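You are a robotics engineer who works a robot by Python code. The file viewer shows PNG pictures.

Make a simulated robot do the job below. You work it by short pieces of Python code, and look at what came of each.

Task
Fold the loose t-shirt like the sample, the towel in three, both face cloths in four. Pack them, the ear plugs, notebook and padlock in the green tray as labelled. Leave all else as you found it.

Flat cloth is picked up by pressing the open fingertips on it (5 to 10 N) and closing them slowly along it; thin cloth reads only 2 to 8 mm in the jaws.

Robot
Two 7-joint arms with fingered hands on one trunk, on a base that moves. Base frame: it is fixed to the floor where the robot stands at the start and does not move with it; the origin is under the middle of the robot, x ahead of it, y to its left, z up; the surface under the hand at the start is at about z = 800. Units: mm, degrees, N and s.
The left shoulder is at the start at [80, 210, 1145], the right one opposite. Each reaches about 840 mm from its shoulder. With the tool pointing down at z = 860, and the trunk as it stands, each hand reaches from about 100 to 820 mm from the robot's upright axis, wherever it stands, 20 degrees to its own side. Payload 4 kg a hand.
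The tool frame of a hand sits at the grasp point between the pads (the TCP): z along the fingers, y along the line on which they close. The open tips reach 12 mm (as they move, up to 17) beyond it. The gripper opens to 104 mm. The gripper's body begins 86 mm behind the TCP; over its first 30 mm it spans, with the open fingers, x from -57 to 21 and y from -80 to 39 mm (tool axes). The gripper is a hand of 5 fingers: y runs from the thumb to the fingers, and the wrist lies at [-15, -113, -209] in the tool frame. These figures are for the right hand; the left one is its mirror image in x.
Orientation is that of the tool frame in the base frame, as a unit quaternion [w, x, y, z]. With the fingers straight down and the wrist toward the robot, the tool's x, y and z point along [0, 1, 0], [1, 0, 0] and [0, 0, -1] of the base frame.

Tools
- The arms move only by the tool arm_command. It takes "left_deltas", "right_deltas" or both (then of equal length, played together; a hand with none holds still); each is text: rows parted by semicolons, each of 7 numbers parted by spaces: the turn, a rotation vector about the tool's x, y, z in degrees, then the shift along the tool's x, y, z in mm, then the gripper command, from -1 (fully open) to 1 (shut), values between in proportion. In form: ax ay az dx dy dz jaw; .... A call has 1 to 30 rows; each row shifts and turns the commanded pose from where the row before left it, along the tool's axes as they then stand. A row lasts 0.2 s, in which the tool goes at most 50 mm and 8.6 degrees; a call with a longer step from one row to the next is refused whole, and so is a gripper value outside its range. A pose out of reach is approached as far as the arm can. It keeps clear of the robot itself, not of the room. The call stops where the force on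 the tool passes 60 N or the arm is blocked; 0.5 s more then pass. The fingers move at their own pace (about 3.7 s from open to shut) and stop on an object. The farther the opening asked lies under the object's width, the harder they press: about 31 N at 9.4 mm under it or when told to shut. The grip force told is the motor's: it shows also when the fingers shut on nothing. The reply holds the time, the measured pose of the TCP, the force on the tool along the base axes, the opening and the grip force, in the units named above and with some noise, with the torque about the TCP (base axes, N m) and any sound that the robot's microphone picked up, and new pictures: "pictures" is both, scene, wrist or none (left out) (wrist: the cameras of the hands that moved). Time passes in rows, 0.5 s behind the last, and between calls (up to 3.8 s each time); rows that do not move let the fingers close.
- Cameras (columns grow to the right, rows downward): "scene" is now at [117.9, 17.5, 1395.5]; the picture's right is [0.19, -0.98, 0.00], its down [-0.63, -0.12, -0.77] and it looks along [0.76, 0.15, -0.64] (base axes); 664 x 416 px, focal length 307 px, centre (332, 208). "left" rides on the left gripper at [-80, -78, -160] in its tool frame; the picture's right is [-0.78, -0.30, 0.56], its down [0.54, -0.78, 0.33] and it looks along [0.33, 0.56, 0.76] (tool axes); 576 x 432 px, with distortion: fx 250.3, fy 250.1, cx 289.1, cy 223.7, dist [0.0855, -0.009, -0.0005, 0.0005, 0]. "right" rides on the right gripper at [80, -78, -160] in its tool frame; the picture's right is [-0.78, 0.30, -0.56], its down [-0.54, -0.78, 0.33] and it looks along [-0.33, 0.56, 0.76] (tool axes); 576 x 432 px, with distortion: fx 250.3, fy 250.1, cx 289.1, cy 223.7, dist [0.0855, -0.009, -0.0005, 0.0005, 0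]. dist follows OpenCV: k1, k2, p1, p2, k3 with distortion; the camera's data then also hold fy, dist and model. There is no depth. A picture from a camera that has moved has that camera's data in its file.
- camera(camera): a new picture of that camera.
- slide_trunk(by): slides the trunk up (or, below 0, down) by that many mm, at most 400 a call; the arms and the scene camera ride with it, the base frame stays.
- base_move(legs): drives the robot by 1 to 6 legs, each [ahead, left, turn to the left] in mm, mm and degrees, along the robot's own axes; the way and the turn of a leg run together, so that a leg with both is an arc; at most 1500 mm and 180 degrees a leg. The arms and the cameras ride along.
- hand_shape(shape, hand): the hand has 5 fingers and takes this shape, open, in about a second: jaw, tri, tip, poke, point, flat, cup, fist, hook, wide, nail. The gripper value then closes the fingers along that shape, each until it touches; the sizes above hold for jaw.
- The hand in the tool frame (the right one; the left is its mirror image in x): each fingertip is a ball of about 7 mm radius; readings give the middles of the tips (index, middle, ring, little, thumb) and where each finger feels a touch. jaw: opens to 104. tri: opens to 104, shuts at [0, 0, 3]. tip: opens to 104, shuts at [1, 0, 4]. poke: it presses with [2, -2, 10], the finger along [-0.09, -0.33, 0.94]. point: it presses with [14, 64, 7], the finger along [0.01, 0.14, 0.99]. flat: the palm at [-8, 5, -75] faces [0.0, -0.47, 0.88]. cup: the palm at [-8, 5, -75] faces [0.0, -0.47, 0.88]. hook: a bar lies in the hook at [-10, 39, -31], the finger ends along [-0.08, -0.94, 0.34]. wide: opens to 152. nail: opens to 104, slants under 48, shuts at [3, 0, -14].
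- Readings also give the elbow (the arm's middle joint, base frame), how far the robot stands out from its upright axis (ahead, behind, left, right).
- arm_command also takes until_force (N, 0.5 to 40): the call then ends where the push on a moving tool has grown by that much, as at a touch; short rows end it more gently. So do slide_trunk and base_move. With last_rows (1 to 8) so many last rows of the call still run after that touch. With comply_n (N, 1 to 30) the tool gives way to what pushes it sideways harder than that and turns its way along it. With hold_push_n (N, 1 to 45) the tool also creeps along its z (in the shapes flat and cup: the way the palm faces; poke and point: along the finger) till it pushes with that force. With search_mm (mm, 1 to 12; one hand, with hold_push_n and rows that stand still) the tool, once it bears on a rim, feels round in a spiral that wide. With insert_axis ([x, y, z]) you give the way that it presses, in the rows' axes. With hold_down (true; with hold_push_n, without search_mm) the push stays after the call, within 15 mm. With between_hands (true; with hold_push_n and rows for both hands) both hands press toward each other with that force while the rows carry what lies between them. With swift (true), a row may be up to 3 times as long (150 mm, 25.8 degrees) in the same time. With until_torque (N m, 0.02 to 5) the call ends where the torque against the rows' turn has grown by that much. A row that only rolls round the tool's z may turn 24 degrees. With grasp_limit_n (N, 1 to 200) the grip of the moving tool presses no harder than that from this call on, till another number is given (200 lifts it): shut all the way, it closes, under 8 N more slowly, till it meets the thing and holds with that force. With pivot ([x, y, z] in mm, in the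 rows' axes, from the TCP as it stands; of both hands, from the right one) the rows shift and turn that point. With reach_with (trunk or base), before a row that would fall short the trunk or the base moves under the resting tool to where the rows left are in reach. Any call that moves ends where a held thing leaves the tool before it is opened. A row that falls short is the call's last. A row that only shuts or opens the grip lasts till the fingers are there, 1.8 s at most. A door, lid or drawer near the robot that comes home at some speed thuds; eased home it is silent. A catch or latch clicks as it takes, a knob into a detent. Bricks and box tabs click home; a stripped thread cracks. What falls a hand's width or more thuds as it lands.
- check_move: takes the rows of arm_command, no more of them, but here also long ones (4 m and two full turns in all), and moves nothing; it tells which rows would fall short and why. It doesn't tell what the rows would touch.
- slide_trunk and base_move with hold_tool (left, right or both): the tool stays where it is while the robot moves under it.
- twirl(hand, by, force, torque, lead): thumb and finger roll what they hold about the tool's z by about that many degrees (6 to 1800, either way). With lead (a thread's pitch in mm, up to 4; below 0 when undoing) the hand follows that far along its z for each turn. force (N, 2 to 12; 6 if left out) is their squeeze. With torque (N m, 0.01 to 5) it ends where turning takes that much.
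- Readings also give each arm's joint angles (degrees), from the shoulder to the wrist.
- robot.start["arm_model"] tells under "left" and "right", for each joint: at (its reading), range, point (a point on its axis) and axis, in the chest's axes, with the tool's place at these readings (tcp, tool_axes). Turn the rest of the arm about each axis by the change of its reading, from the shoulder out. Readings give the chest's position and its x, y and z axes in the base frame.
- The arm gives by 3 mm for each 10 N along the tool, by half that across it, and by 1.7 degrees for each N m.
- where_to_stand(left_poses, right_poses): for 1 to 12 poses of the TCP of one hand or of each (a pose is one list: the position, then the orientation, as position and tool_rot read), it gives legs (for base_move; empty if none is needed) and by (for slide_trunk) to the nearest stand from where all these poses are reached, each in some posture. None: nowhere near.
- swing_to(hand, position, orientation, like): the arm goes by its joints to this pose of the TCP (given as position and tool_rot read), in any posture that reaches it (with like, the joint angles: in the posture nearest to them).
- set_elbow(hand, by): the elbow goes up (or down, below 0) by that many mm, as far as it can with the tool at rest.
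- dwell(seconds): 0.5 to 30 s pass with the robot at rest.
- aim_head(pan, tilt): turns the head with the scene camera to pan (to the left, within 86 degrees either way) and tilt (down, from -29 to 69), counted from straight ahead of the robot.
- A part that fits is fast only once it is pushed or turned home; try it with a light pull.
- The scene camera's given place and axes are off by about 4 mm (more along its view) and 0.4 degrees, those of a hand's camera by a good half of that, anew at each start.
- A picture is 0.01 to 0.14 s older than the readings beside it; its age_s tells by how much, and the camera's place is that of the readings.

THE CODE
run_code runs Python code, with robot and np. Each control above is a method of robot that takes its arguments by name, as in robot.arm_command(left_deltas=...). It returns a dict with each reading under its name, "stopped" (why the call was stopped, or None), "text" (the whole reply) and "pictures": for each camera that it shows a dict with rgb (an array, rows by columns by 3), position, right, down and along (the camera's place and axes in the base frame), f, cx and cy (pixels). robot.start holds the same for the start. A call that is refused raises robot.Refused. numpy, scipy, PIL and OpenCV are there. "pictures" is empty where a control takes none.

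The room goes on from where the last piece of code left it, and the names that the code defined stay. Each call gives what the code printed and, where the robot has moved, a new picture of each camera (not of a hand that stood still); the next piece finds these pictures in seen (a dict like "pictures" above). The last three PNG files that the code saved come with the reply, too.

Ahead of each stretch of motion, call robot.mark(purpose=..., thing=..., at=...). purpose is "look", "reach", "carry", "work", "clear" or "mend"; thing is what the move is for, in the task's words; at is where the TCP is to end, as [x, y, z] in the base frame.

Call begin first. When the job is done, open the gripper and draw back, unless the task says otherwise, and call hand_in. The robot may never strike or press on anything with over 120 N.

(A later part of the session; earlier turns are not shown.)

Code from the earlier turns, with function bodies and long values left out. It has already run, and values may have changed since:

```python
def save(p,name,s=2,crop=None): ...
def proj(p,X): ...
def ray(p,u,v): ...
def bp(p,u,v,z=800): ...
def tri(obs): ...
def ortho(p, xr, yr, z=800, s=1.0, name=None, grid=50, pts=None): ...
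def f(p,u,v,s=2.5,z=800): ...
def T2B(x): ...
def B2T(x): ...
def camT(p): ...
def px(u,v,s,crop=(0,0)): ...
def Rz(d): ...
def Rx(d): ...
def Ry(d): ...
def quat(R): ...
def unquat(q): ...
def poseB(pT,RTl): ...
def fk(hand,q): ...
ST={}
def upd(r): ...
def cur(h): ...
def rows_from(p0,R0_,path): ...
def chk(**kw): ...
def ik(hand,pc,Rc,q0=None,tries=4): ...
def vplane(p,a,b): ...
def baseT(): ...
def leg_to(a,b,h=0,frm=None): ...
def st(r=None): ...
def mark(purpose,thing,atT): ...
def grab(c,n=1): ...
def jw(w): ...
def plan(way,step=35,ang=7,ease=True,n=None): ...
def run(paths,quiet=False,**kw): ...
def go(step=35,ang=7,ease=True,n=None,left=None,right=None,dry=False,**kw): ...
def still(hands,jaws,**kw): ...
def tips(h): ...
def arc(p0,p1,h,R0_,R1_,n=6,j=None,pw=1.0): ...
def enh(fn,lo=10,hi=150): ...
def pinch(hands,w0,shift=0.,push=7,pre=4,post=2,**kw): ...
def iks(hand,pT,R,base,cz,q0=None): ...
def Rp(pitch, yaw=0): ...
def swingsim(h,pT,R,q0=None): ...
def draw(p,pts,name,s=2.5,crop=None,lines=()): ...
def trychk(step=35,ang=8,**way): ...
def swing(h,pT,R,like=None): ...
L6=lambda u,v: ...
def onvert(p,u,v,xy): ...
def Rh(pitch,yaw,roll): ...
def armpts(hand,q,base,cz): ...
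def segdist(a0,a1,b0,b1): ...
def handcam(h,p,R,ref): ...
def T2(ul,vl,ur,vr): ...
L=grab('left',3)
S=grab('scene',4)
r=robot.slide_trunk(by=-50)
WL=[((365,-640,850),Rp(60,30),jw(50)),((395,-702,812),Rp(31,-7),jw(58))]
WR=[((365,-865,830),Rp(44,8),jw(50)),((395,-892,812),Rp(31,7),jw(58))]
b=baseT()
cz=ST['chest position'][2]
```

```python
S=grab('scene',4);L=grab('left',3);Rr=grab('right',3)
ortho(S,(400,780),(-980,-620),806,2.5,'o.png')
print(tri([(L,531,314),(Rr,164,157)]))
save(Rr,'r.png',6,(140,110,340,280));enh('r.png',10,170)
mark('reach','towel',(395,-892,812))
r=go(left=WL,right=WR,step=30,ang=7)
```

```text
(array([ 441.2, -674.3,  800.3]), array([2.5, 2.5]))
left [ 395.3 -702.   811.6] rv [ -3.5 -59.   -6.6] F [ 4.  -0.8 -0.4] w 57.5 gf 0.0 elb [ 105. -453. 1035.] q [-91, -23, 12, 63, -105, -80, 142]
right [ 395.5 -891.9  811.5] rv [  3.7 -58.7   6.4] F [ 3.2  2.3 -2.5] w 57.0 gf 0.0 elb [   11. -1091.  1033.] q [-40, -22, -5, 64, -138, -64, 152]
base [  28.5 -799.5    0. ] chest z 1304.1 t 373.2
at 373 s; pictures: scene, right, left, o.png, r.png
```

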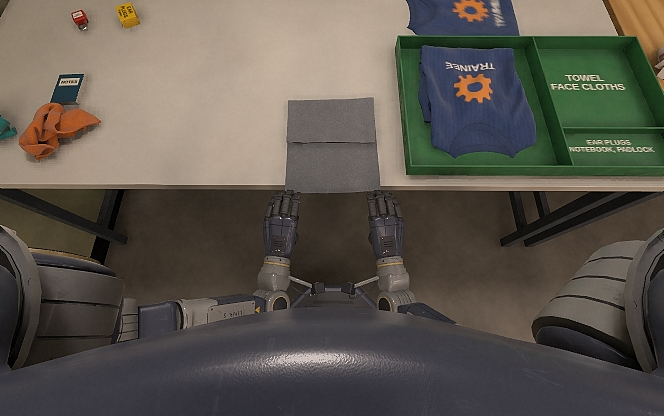

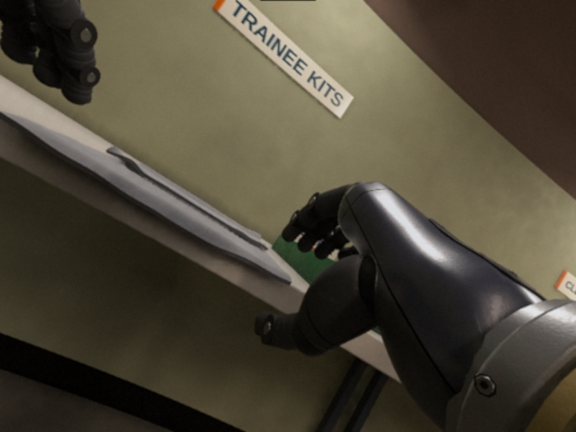

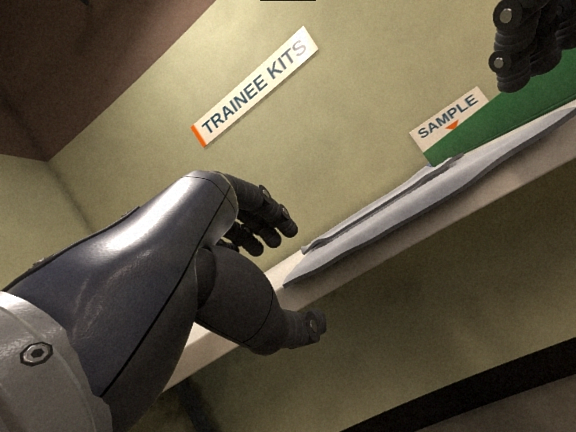

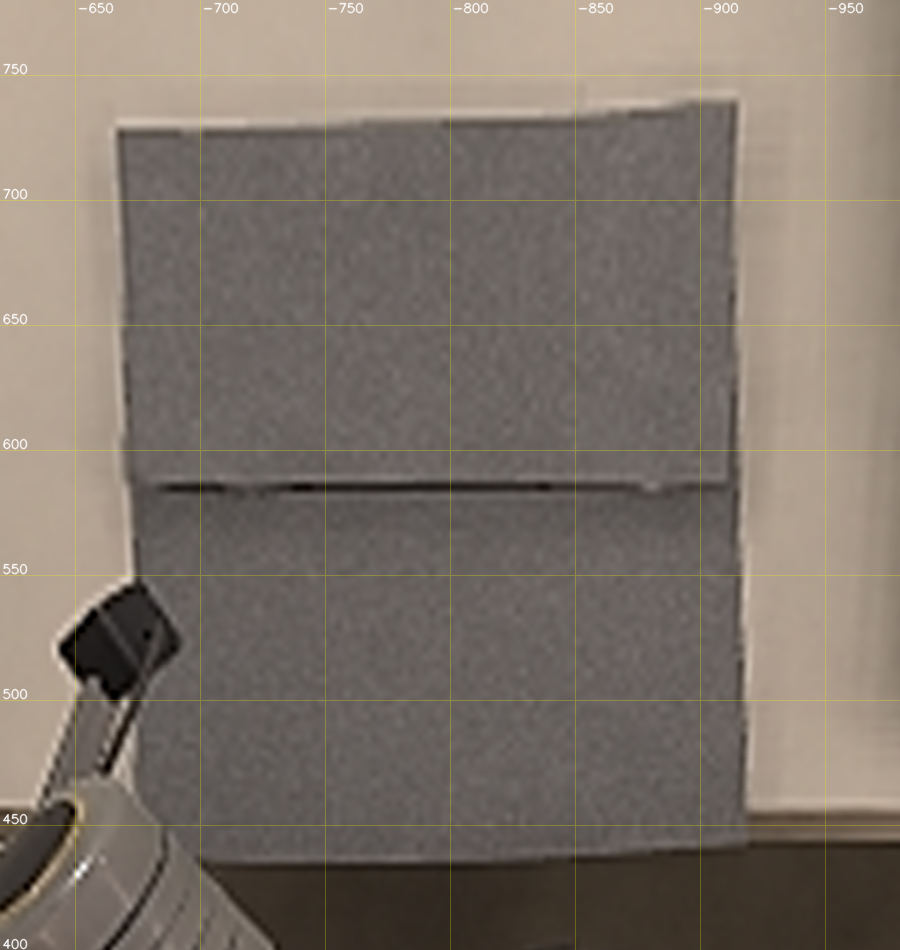

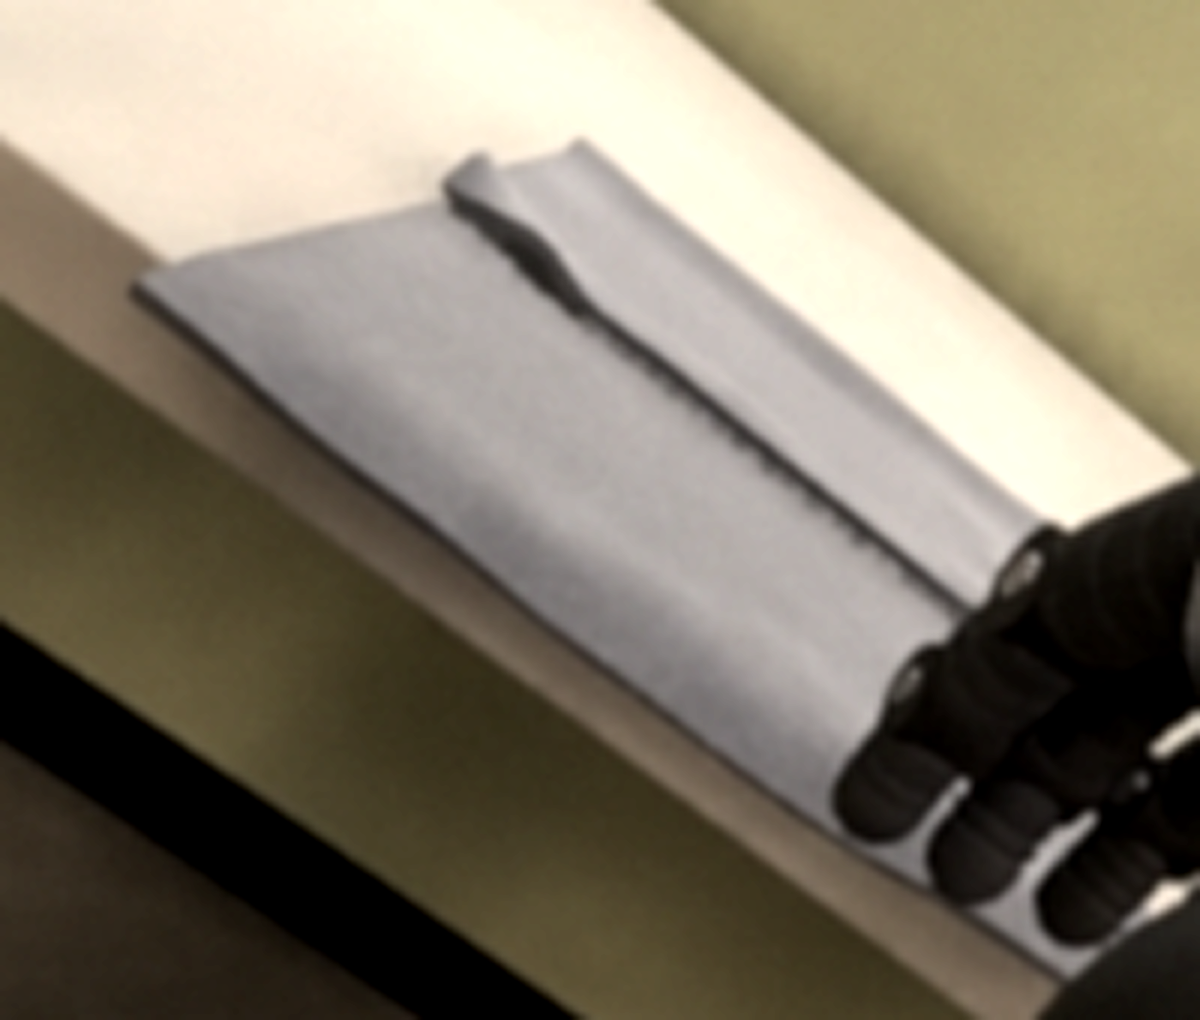

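```python
L=grab('left',3);Rr=grab('right',3)
ls=[((460,-600,800),(460,-1000,800),(255,0,0)),((460,-600,775),(460,-1000,775),(0,0,255))]
draw(L,[(441,-674,800),(446,-918,802)],'l.png',4,(260,80,576,330),ls)
draw(Rr,[(441,-674,800),(446,-918,802)],'r.png',4,(0,90,330,330),ls)
print(L['position'],Rr['position'])
```

```text
[ 209.69380699 -760.2268328   826.5       ] [ 210.19218002 -833.15934698  827.5       ]
at 373 s; pictures: l.png, r.png
```

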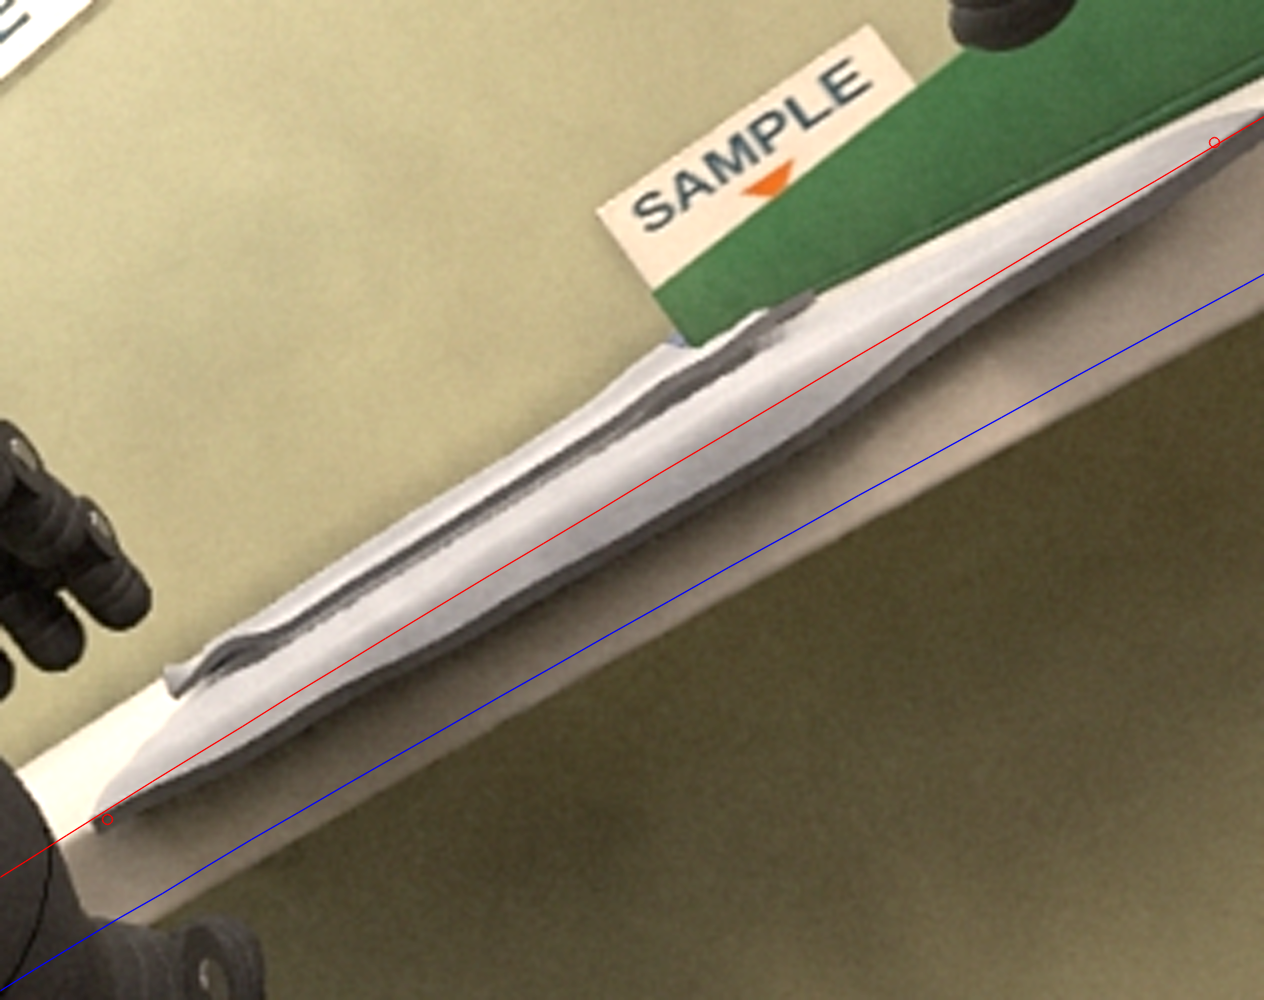

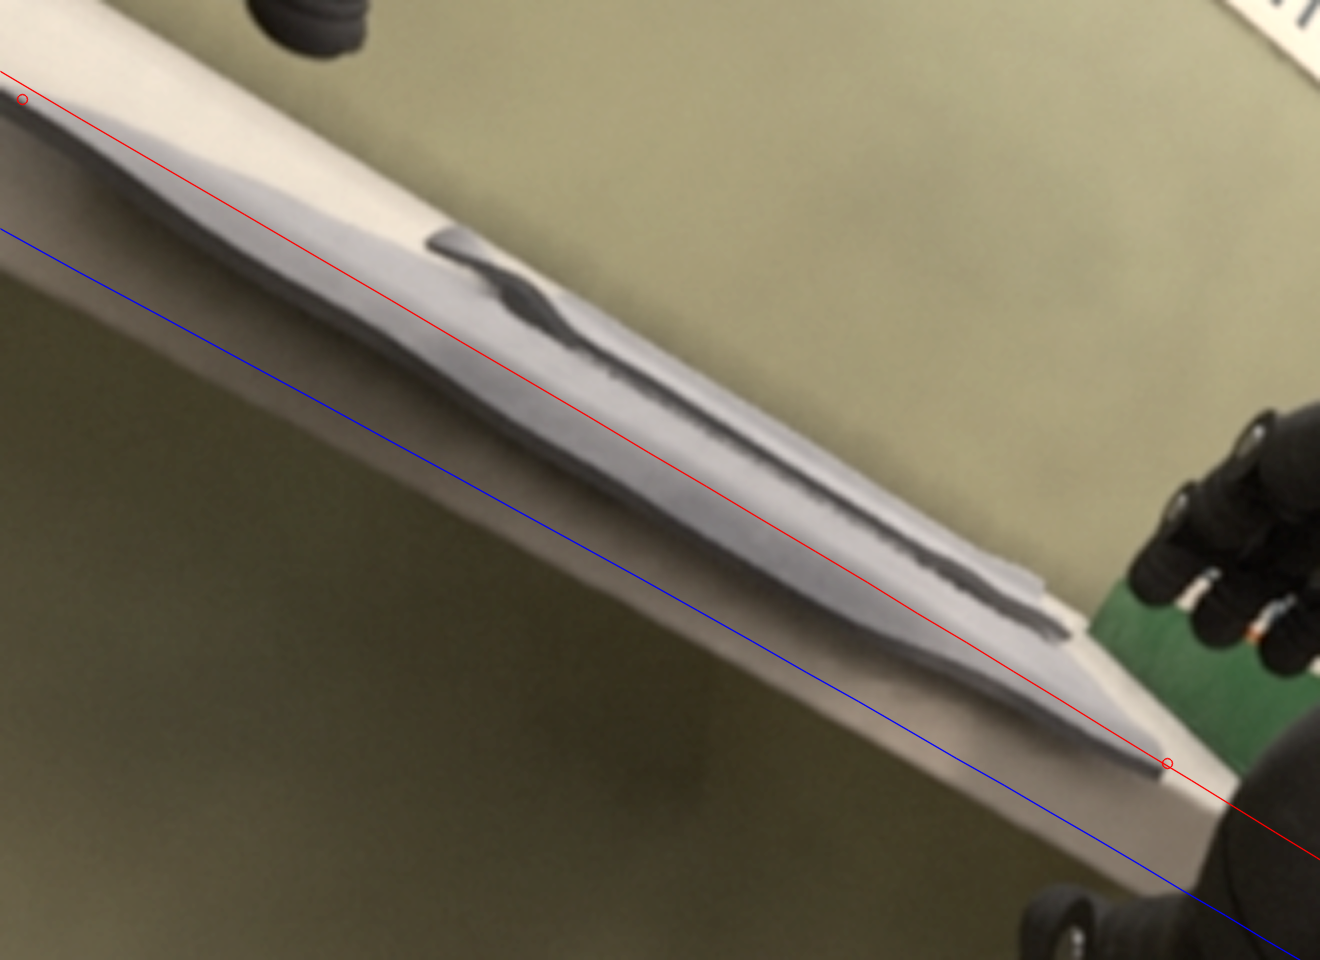

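```python
RL,RRt=Rp(31,-7),Rp(31,7)
mark('reach','towel',(464,-892,822))
r=go(left=[((456,-701,803),RL,jw(42))],right=[((458,-892,803),RRt,jw(42))],step=18,quiet=True)
r=go(left=[((457,-701,832),RL,jw(40)),((467,-701,837),RL,jw(38))],right=[((459,-892,832),RRt,jw(40)),((472,-892,837),RRt,jw(38))],step=9)
L=grab('left',2);Rr=grab('right',2)
save(L,'l.png',4,(200,180,440,380));save(Rr,'r.png',4,(136,180,376,380));enh('l.png',5,170);enh('r.png',5,150)
```

```text
left [ 466.8 -700.7  837.3] rv [ -3.4 -58.7  -6.4] F [ 2.9 -1.1 -1.1] w 38.8 gf 0.1 elb [  90. -464. 1030.] q [-86, -21, 27, 67, -114, -63, 142]
right [ 471.9 -891.5  837.7] rv [  3.7 -59.2   6.4] F [ 2.   4.  -2.7] w 36.8 gf 0.0 elb [   37. -1077.  1021.] q [-46, -16, 9, 66, -141, -52, 153]
base [  28.5 -799.5    0. ] chest z 1304.1 t 376.9
at 377 s; pictures: scene, right, left, l.png, r.png
```

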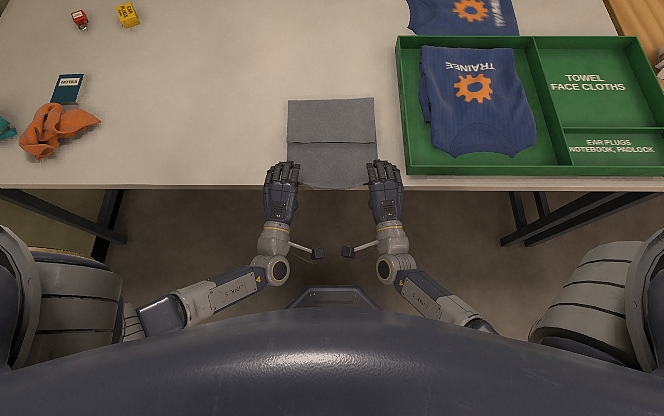

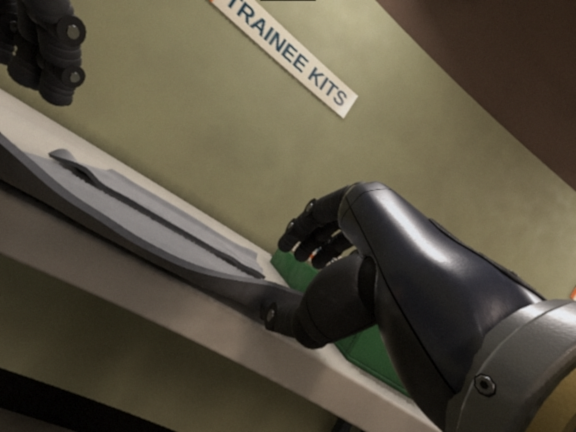

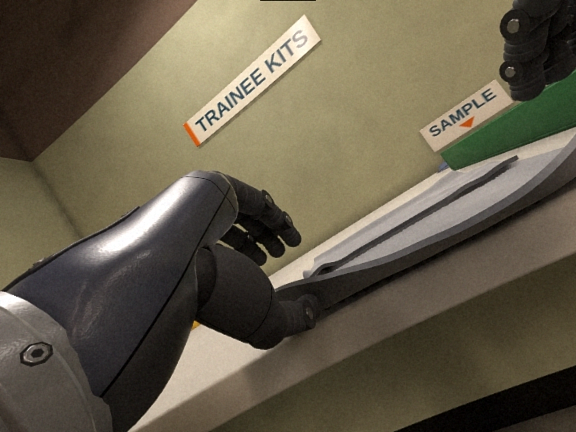

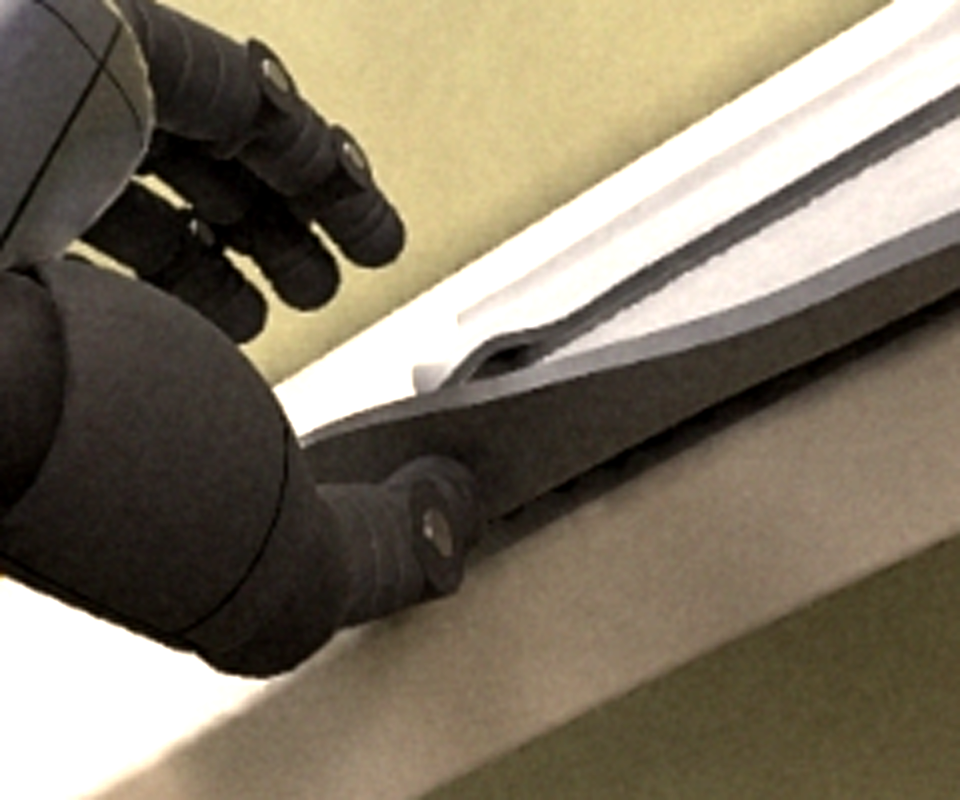

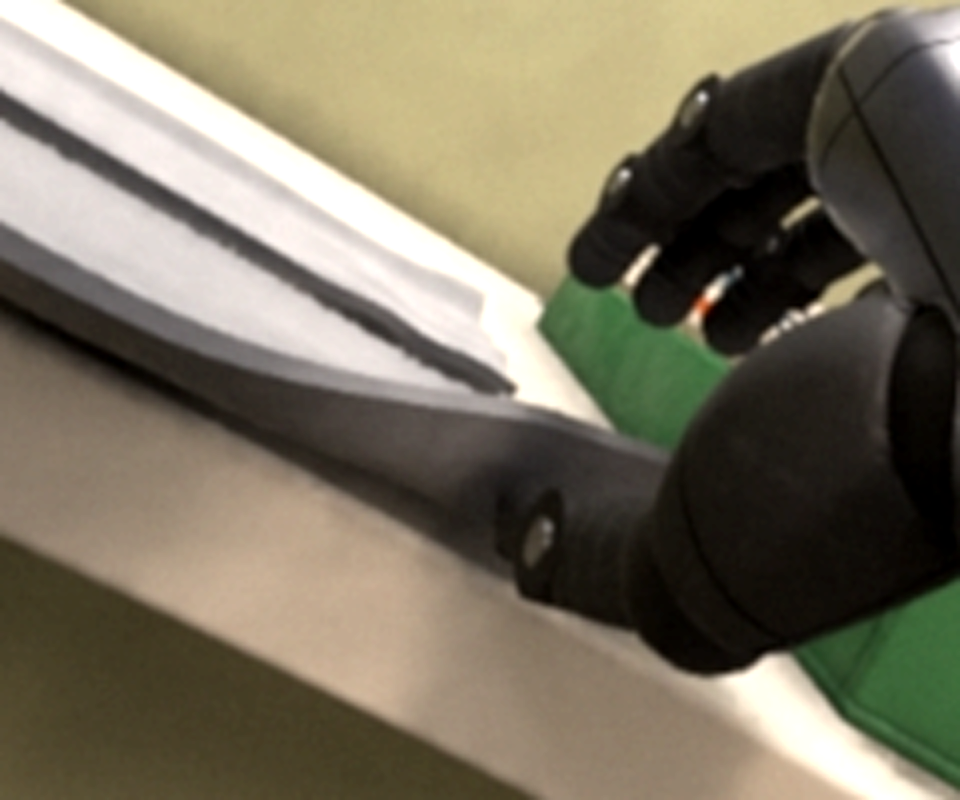

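```python
r=go(left=[((459,-700,823),RL,1.)],right=[((464,-892,823),RRt,1.)],n=7,ease=False,grasp_limit_n=20,quiet=True)
r=still(['left','right'],[1,1])
L=grab('left',2);Rr=grab('right',2)
save(L,'l.png',4,(200,180,440,380));save(Rr,'r.png',4,(136,180,376,380));enh('l.png',5,170);enh('r.png',5,150)
```

```text
left [ 459.5 -700.4  822.8] rv [ -3.9 -58.8  -6.1] F [ 4.3 -1.   0.6] w 0.0 gf 20.4 elb [  92. -468. 1028.] q [-87, -20, 26, 63, -115, -65, 145]
right [ 464.1 -892.6  823.2] rv [  3.1 -58.7   6.6] F [ 3.1  4.8 -3.1] w 0.0 gf 20.0 elb [   38. -1076.  1021.] q [-46, -16, 9, 64, -140, -54, 153]
base [  28.5 -799.5    0. ] chest z 1304.1 t 379.4
at 380 s; pictures: scene, right, left, l.png, r.png
```

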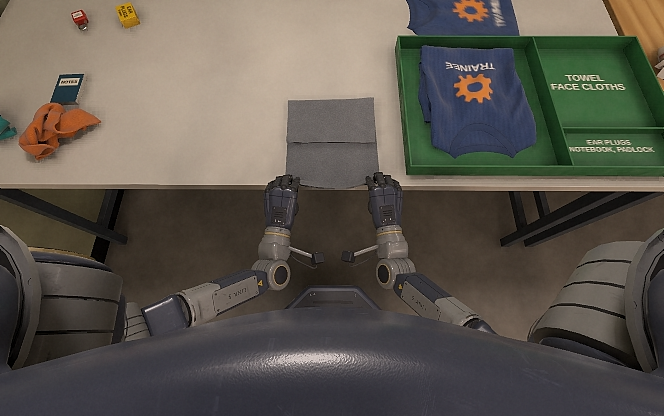

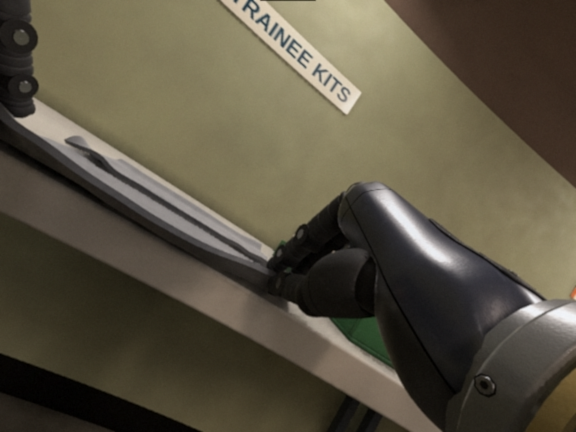

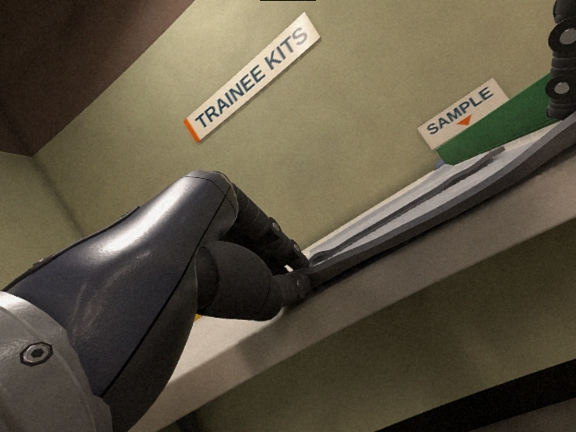

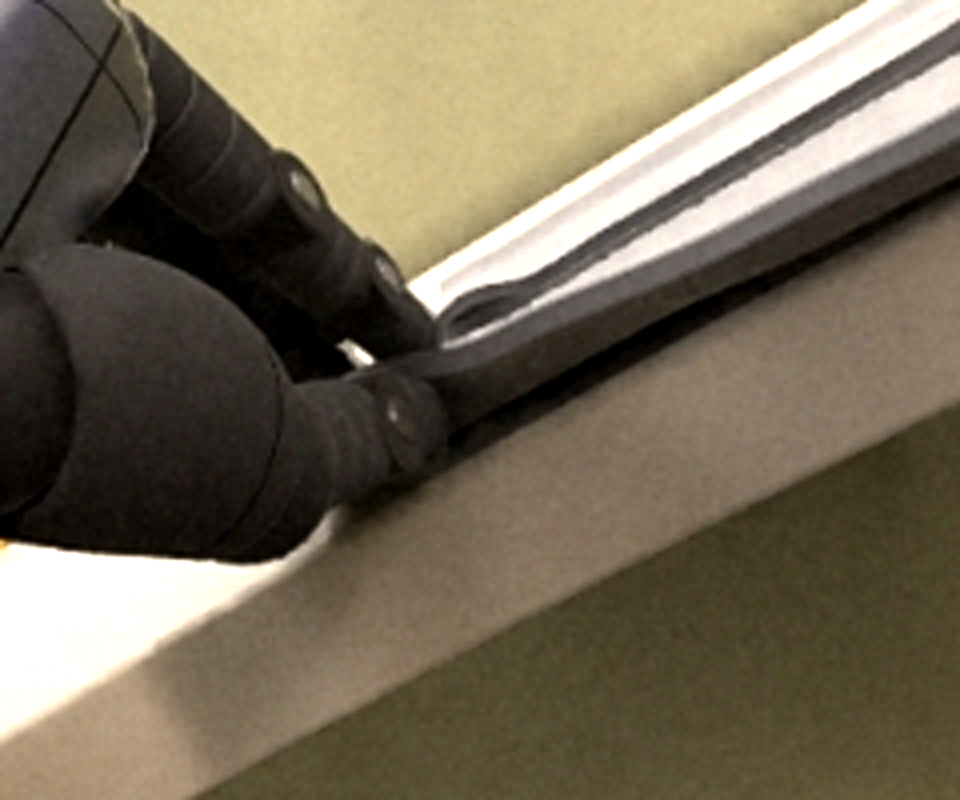

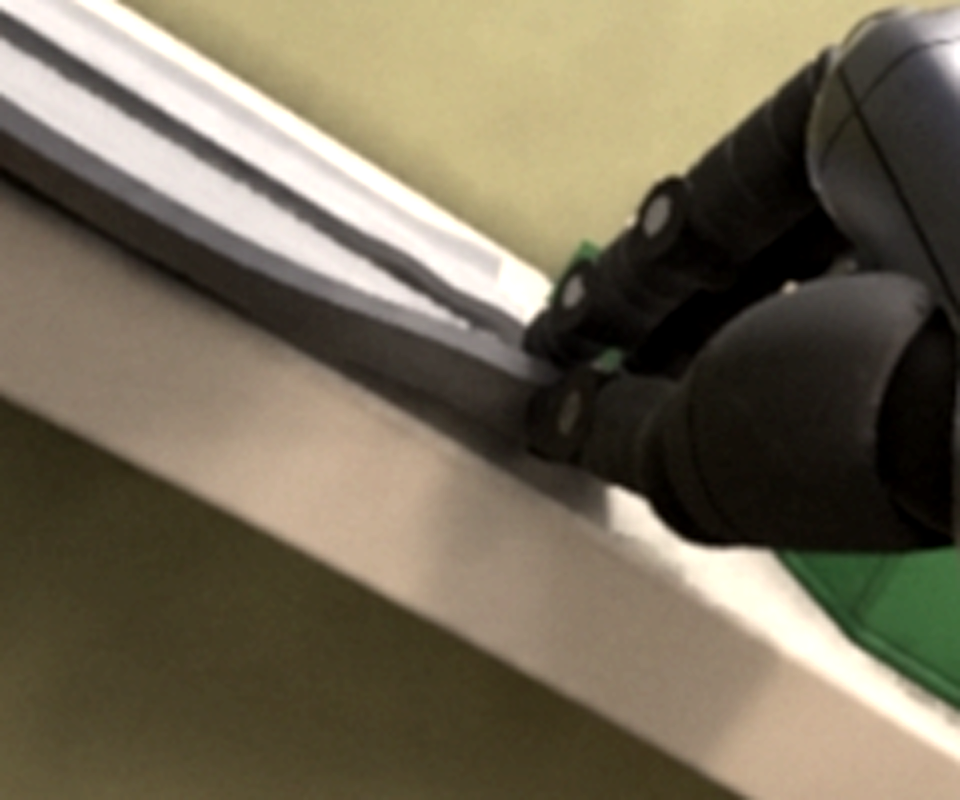

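```python
path=[(480,865,40,0),(520,904,53,1),(580,924,67,2),(640,906,82,3),(684,864,95,4),(698,834,102,5)]
WL=[((a,-700+db,z),Rp(pt,-6),None) for a,z,pt,db in path]
WR=[((a+6,-893+db,z),Rp(pt,6),None) for a,z,pt,db in path]
trychk(20,6,left=WL,right=WR)
mark('work','towel',(704,-888,834))
r=go(left=WL[:3],right=WR[:3],step=20,ang=6)
```

```text
18 ['every row is in reach']
left [ 578.7 -697.5  925.3] rv [ -1.  -23.1  -5.7] F [ 1.4 -1.9 -2.2] w 0.0 gf 20.2 elb [ 101. -638. 1008.] q [-77, 11, 70, 95, -10, -38, 0]
right [ 585.1 -891.6  924. ] rv [  1.6 -22.9   5.6] F [ 0.   4.6 -4.2] w 0.0 gf 20.0 elb [  116. -1000.  1004.] q [-25, 6, 10, 94, -12, -40, 13]
base [  28.5 -799.5    0. ] chest z 1304.1 t 382.4
at 382 s; pictures: scene, right, left
```

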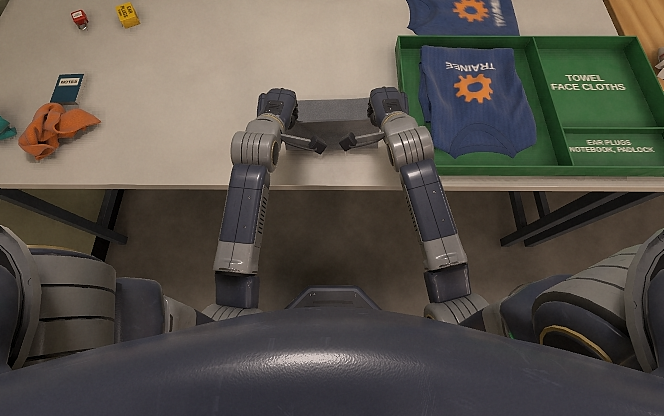

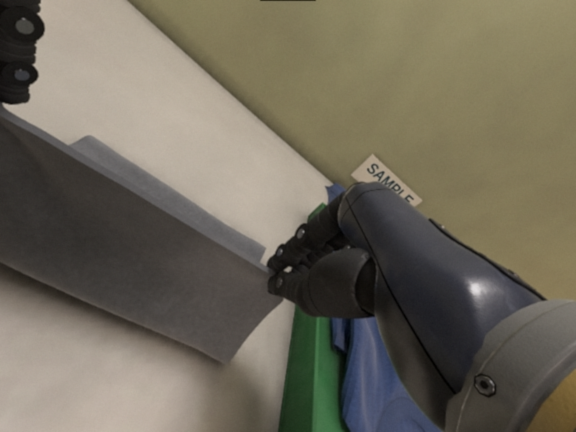

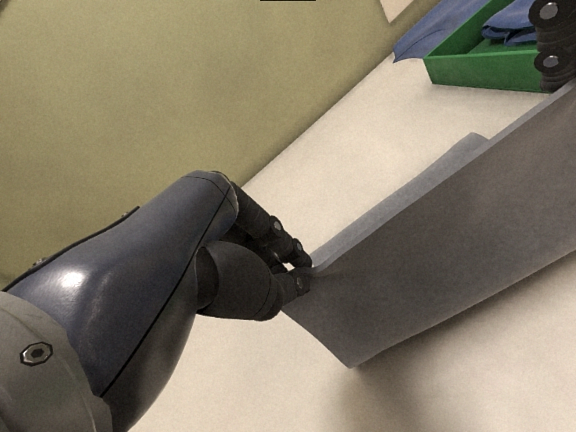

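```python
L=grab('left',1);Rr=grab('right',1);print(bp(L,352,367,806).round(),bp(Rr,227,364,806).round())
r=go(left=WL[3:],right=WR[3:],step=18,ang=6)
L=grab('left',2);Rr=grab('right',2);S=grab('scene',3)
a=ortho(L,(520,800),(-960,-620),815,2.5,'o.png');ortho(Rr,(520,800),(-960,-620),815,2.5,'o2.png')
```

```text
[ 561. -669.  806.] [ 569. -917.  806.]
left [ 699.1 -695.8  833.2] rv [ 0.5 11.8 -5.9] F [ 0.7 -0.9 -0.3] w 0.0 gf 20.4 elb [ 338. -684. 1136.] q [-20, 58, 53, 23, -42, -48, -7]
right [ 704.5 -888.4  832.6] rv [-0.6 11.8  6. ] F [ 0.4  2.7 -0.9] w 0.0 gf 19.6 elb [ 344. -952. 1124.] q [-12, 57, 11, 18, -11, -49, 4]
base [  28.5 -799.5    0. ] chest z 1303.7 t 385.5
at 386 s; pictures: scene, right, left, o.png, o2.png
```

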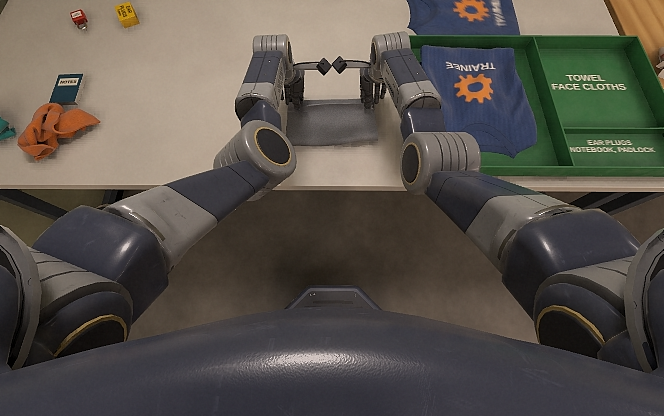

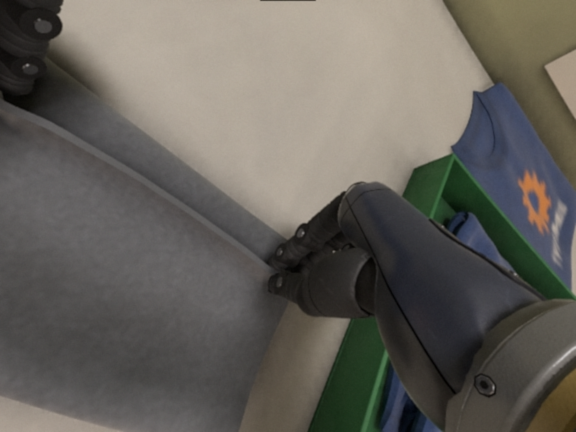

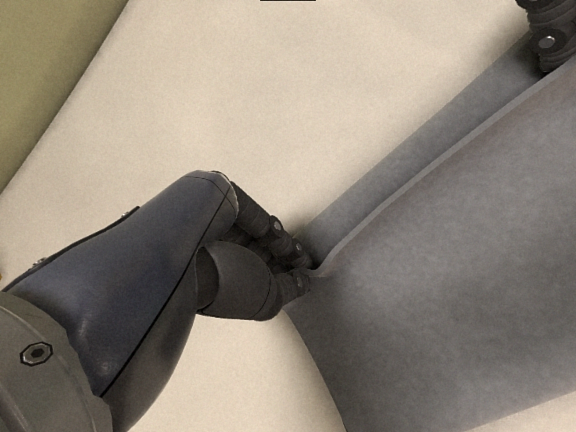

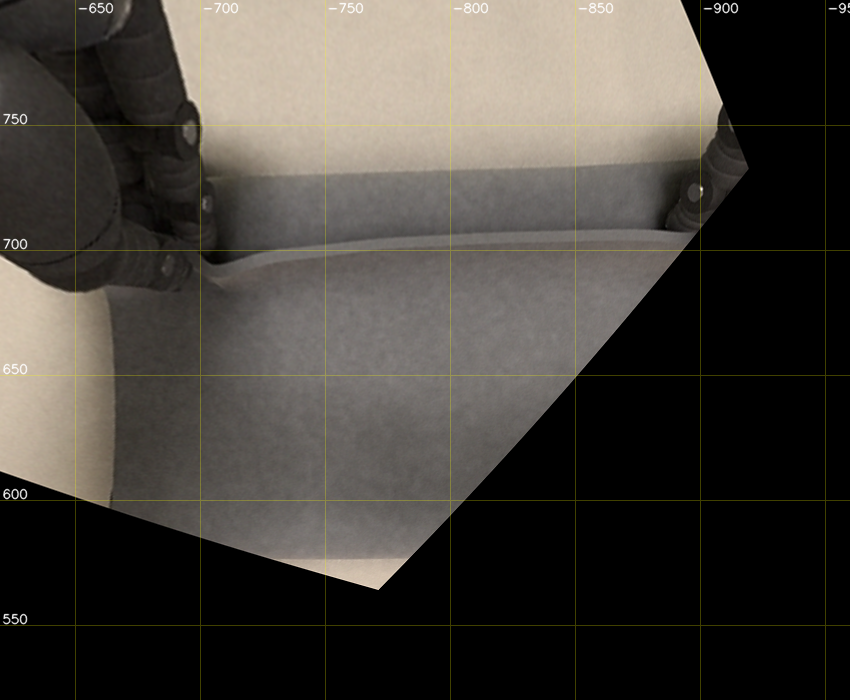

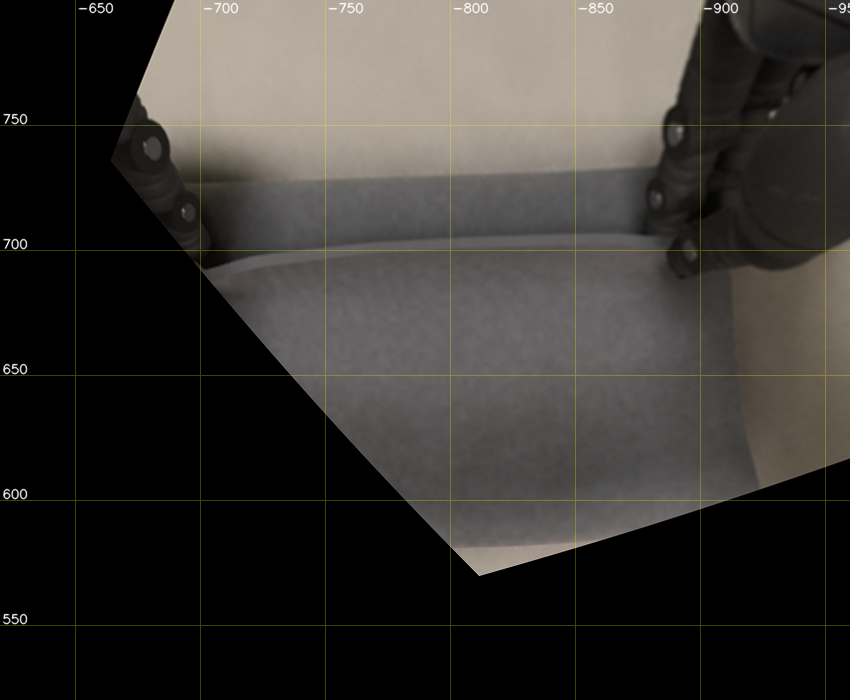

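```python
mark('clear','towel',(660,-895,930))
r=go(left=[((712,-696,830),Rp(97,-6),jw(26))],right=[((717,-889,830),Rp(97,6),jw(26))],n=5,ease=False,quiet=True)
r=go(left=[((722,-695,852),Rp(90,-6),jw(34)),((660,-660,940),Rp(85,0),jw(50))],right=[((726,-890,852),Rp(90,6),jw(34)),((660,-925,940),Rp(85,0),jw(50))],step=22)
L=grab('left',2);Rr=grab('right',2);S=grab('scene',3)
ortho(L,(520,800),(-960,-620),815,2.5,'o.png');ortho(Rr,(520,800),(-960,-620),815,2.5,'o2.png')
```

```text
left [ 659.9 -659.1  940.3] rv [-0.2 -4.9  0.1] F [ 0.4 -0.5  0.3] w 48.9 gf 0.1 elb [ 246. -739. 1084.] q [-43, 45, 62, 75, -26, -58, -19]
right [ 659.  -926.1  940.1] rv [ 0.1 -5.2  0.2] F [ 0.2  2.3 -2.5] w 49.3 gf 0.0 elb [ 241. -963. 1038.] q [-16, 31, 12, 75, -10, -64, 5]
base [  28.5 -799.5    0. ] chest z 1303.9 t 389.7
at 390 s; pictures: scene, right, left, o.png, o2.png
```

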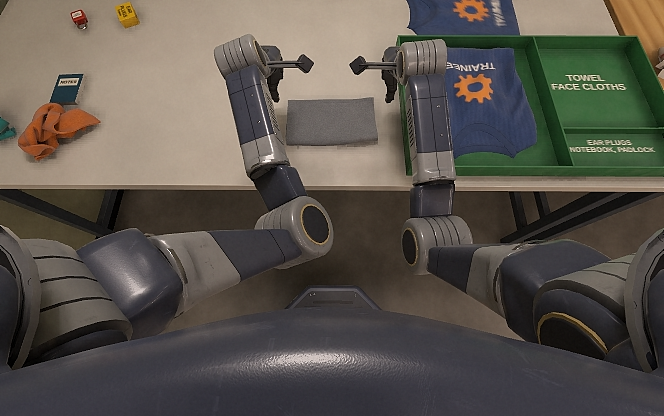

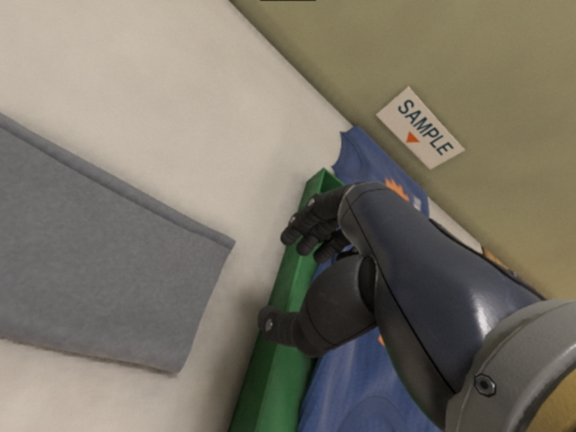

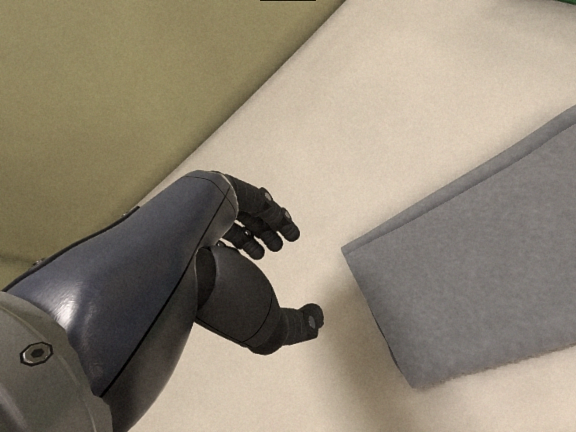

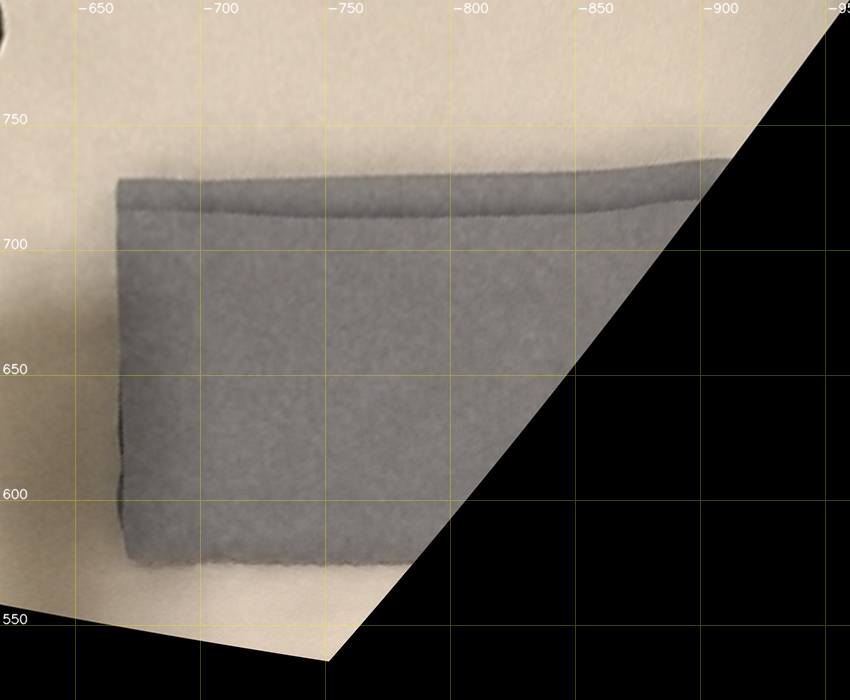

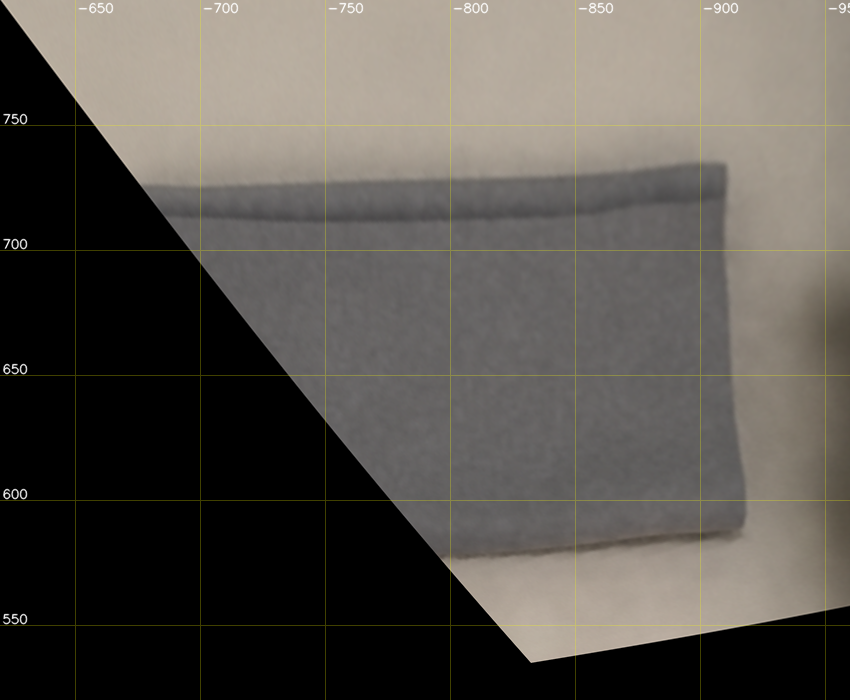

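```python
mark('reach','face cloth',(660,-190,940))
r=robot.base_move(legs=[leg_to(40,-400,0)]);st(r)
r=robot.aim_head(pan=18,tilt=52);upd(r)
S=grab('scene',6);L=grab('left',4);Rr=grab('right',4)
save(S,'s.png',3);save(L,'l.png',2);save(Rr,'r.png',2)
```

```text
left [ 669.9 -260.1  940.4] rv [-0.2 -4.9  0.2] F [ 0.6 -0.3  0. ] w 48.9 gf 0.1 elb [ 256. -341. 1085.] q [-43, 45, 62, 75, -26, -58, -19]
right [ 669.4 -526.5  940. ] rv [ 0.  -5.3  0.2] F [0.1 2.9 0. ] w 49.3 gf 0.1 elb [ 252. -564. 1038.] q [-16, 31, 12, 75, -10, -64, 5]
base [ 3.750e+01 -3.988e+02  2.000e-01] chest z 1303.9 t 392.7
at 394 s; pictures: scene, right, left, s.png, l.png, r.png
```

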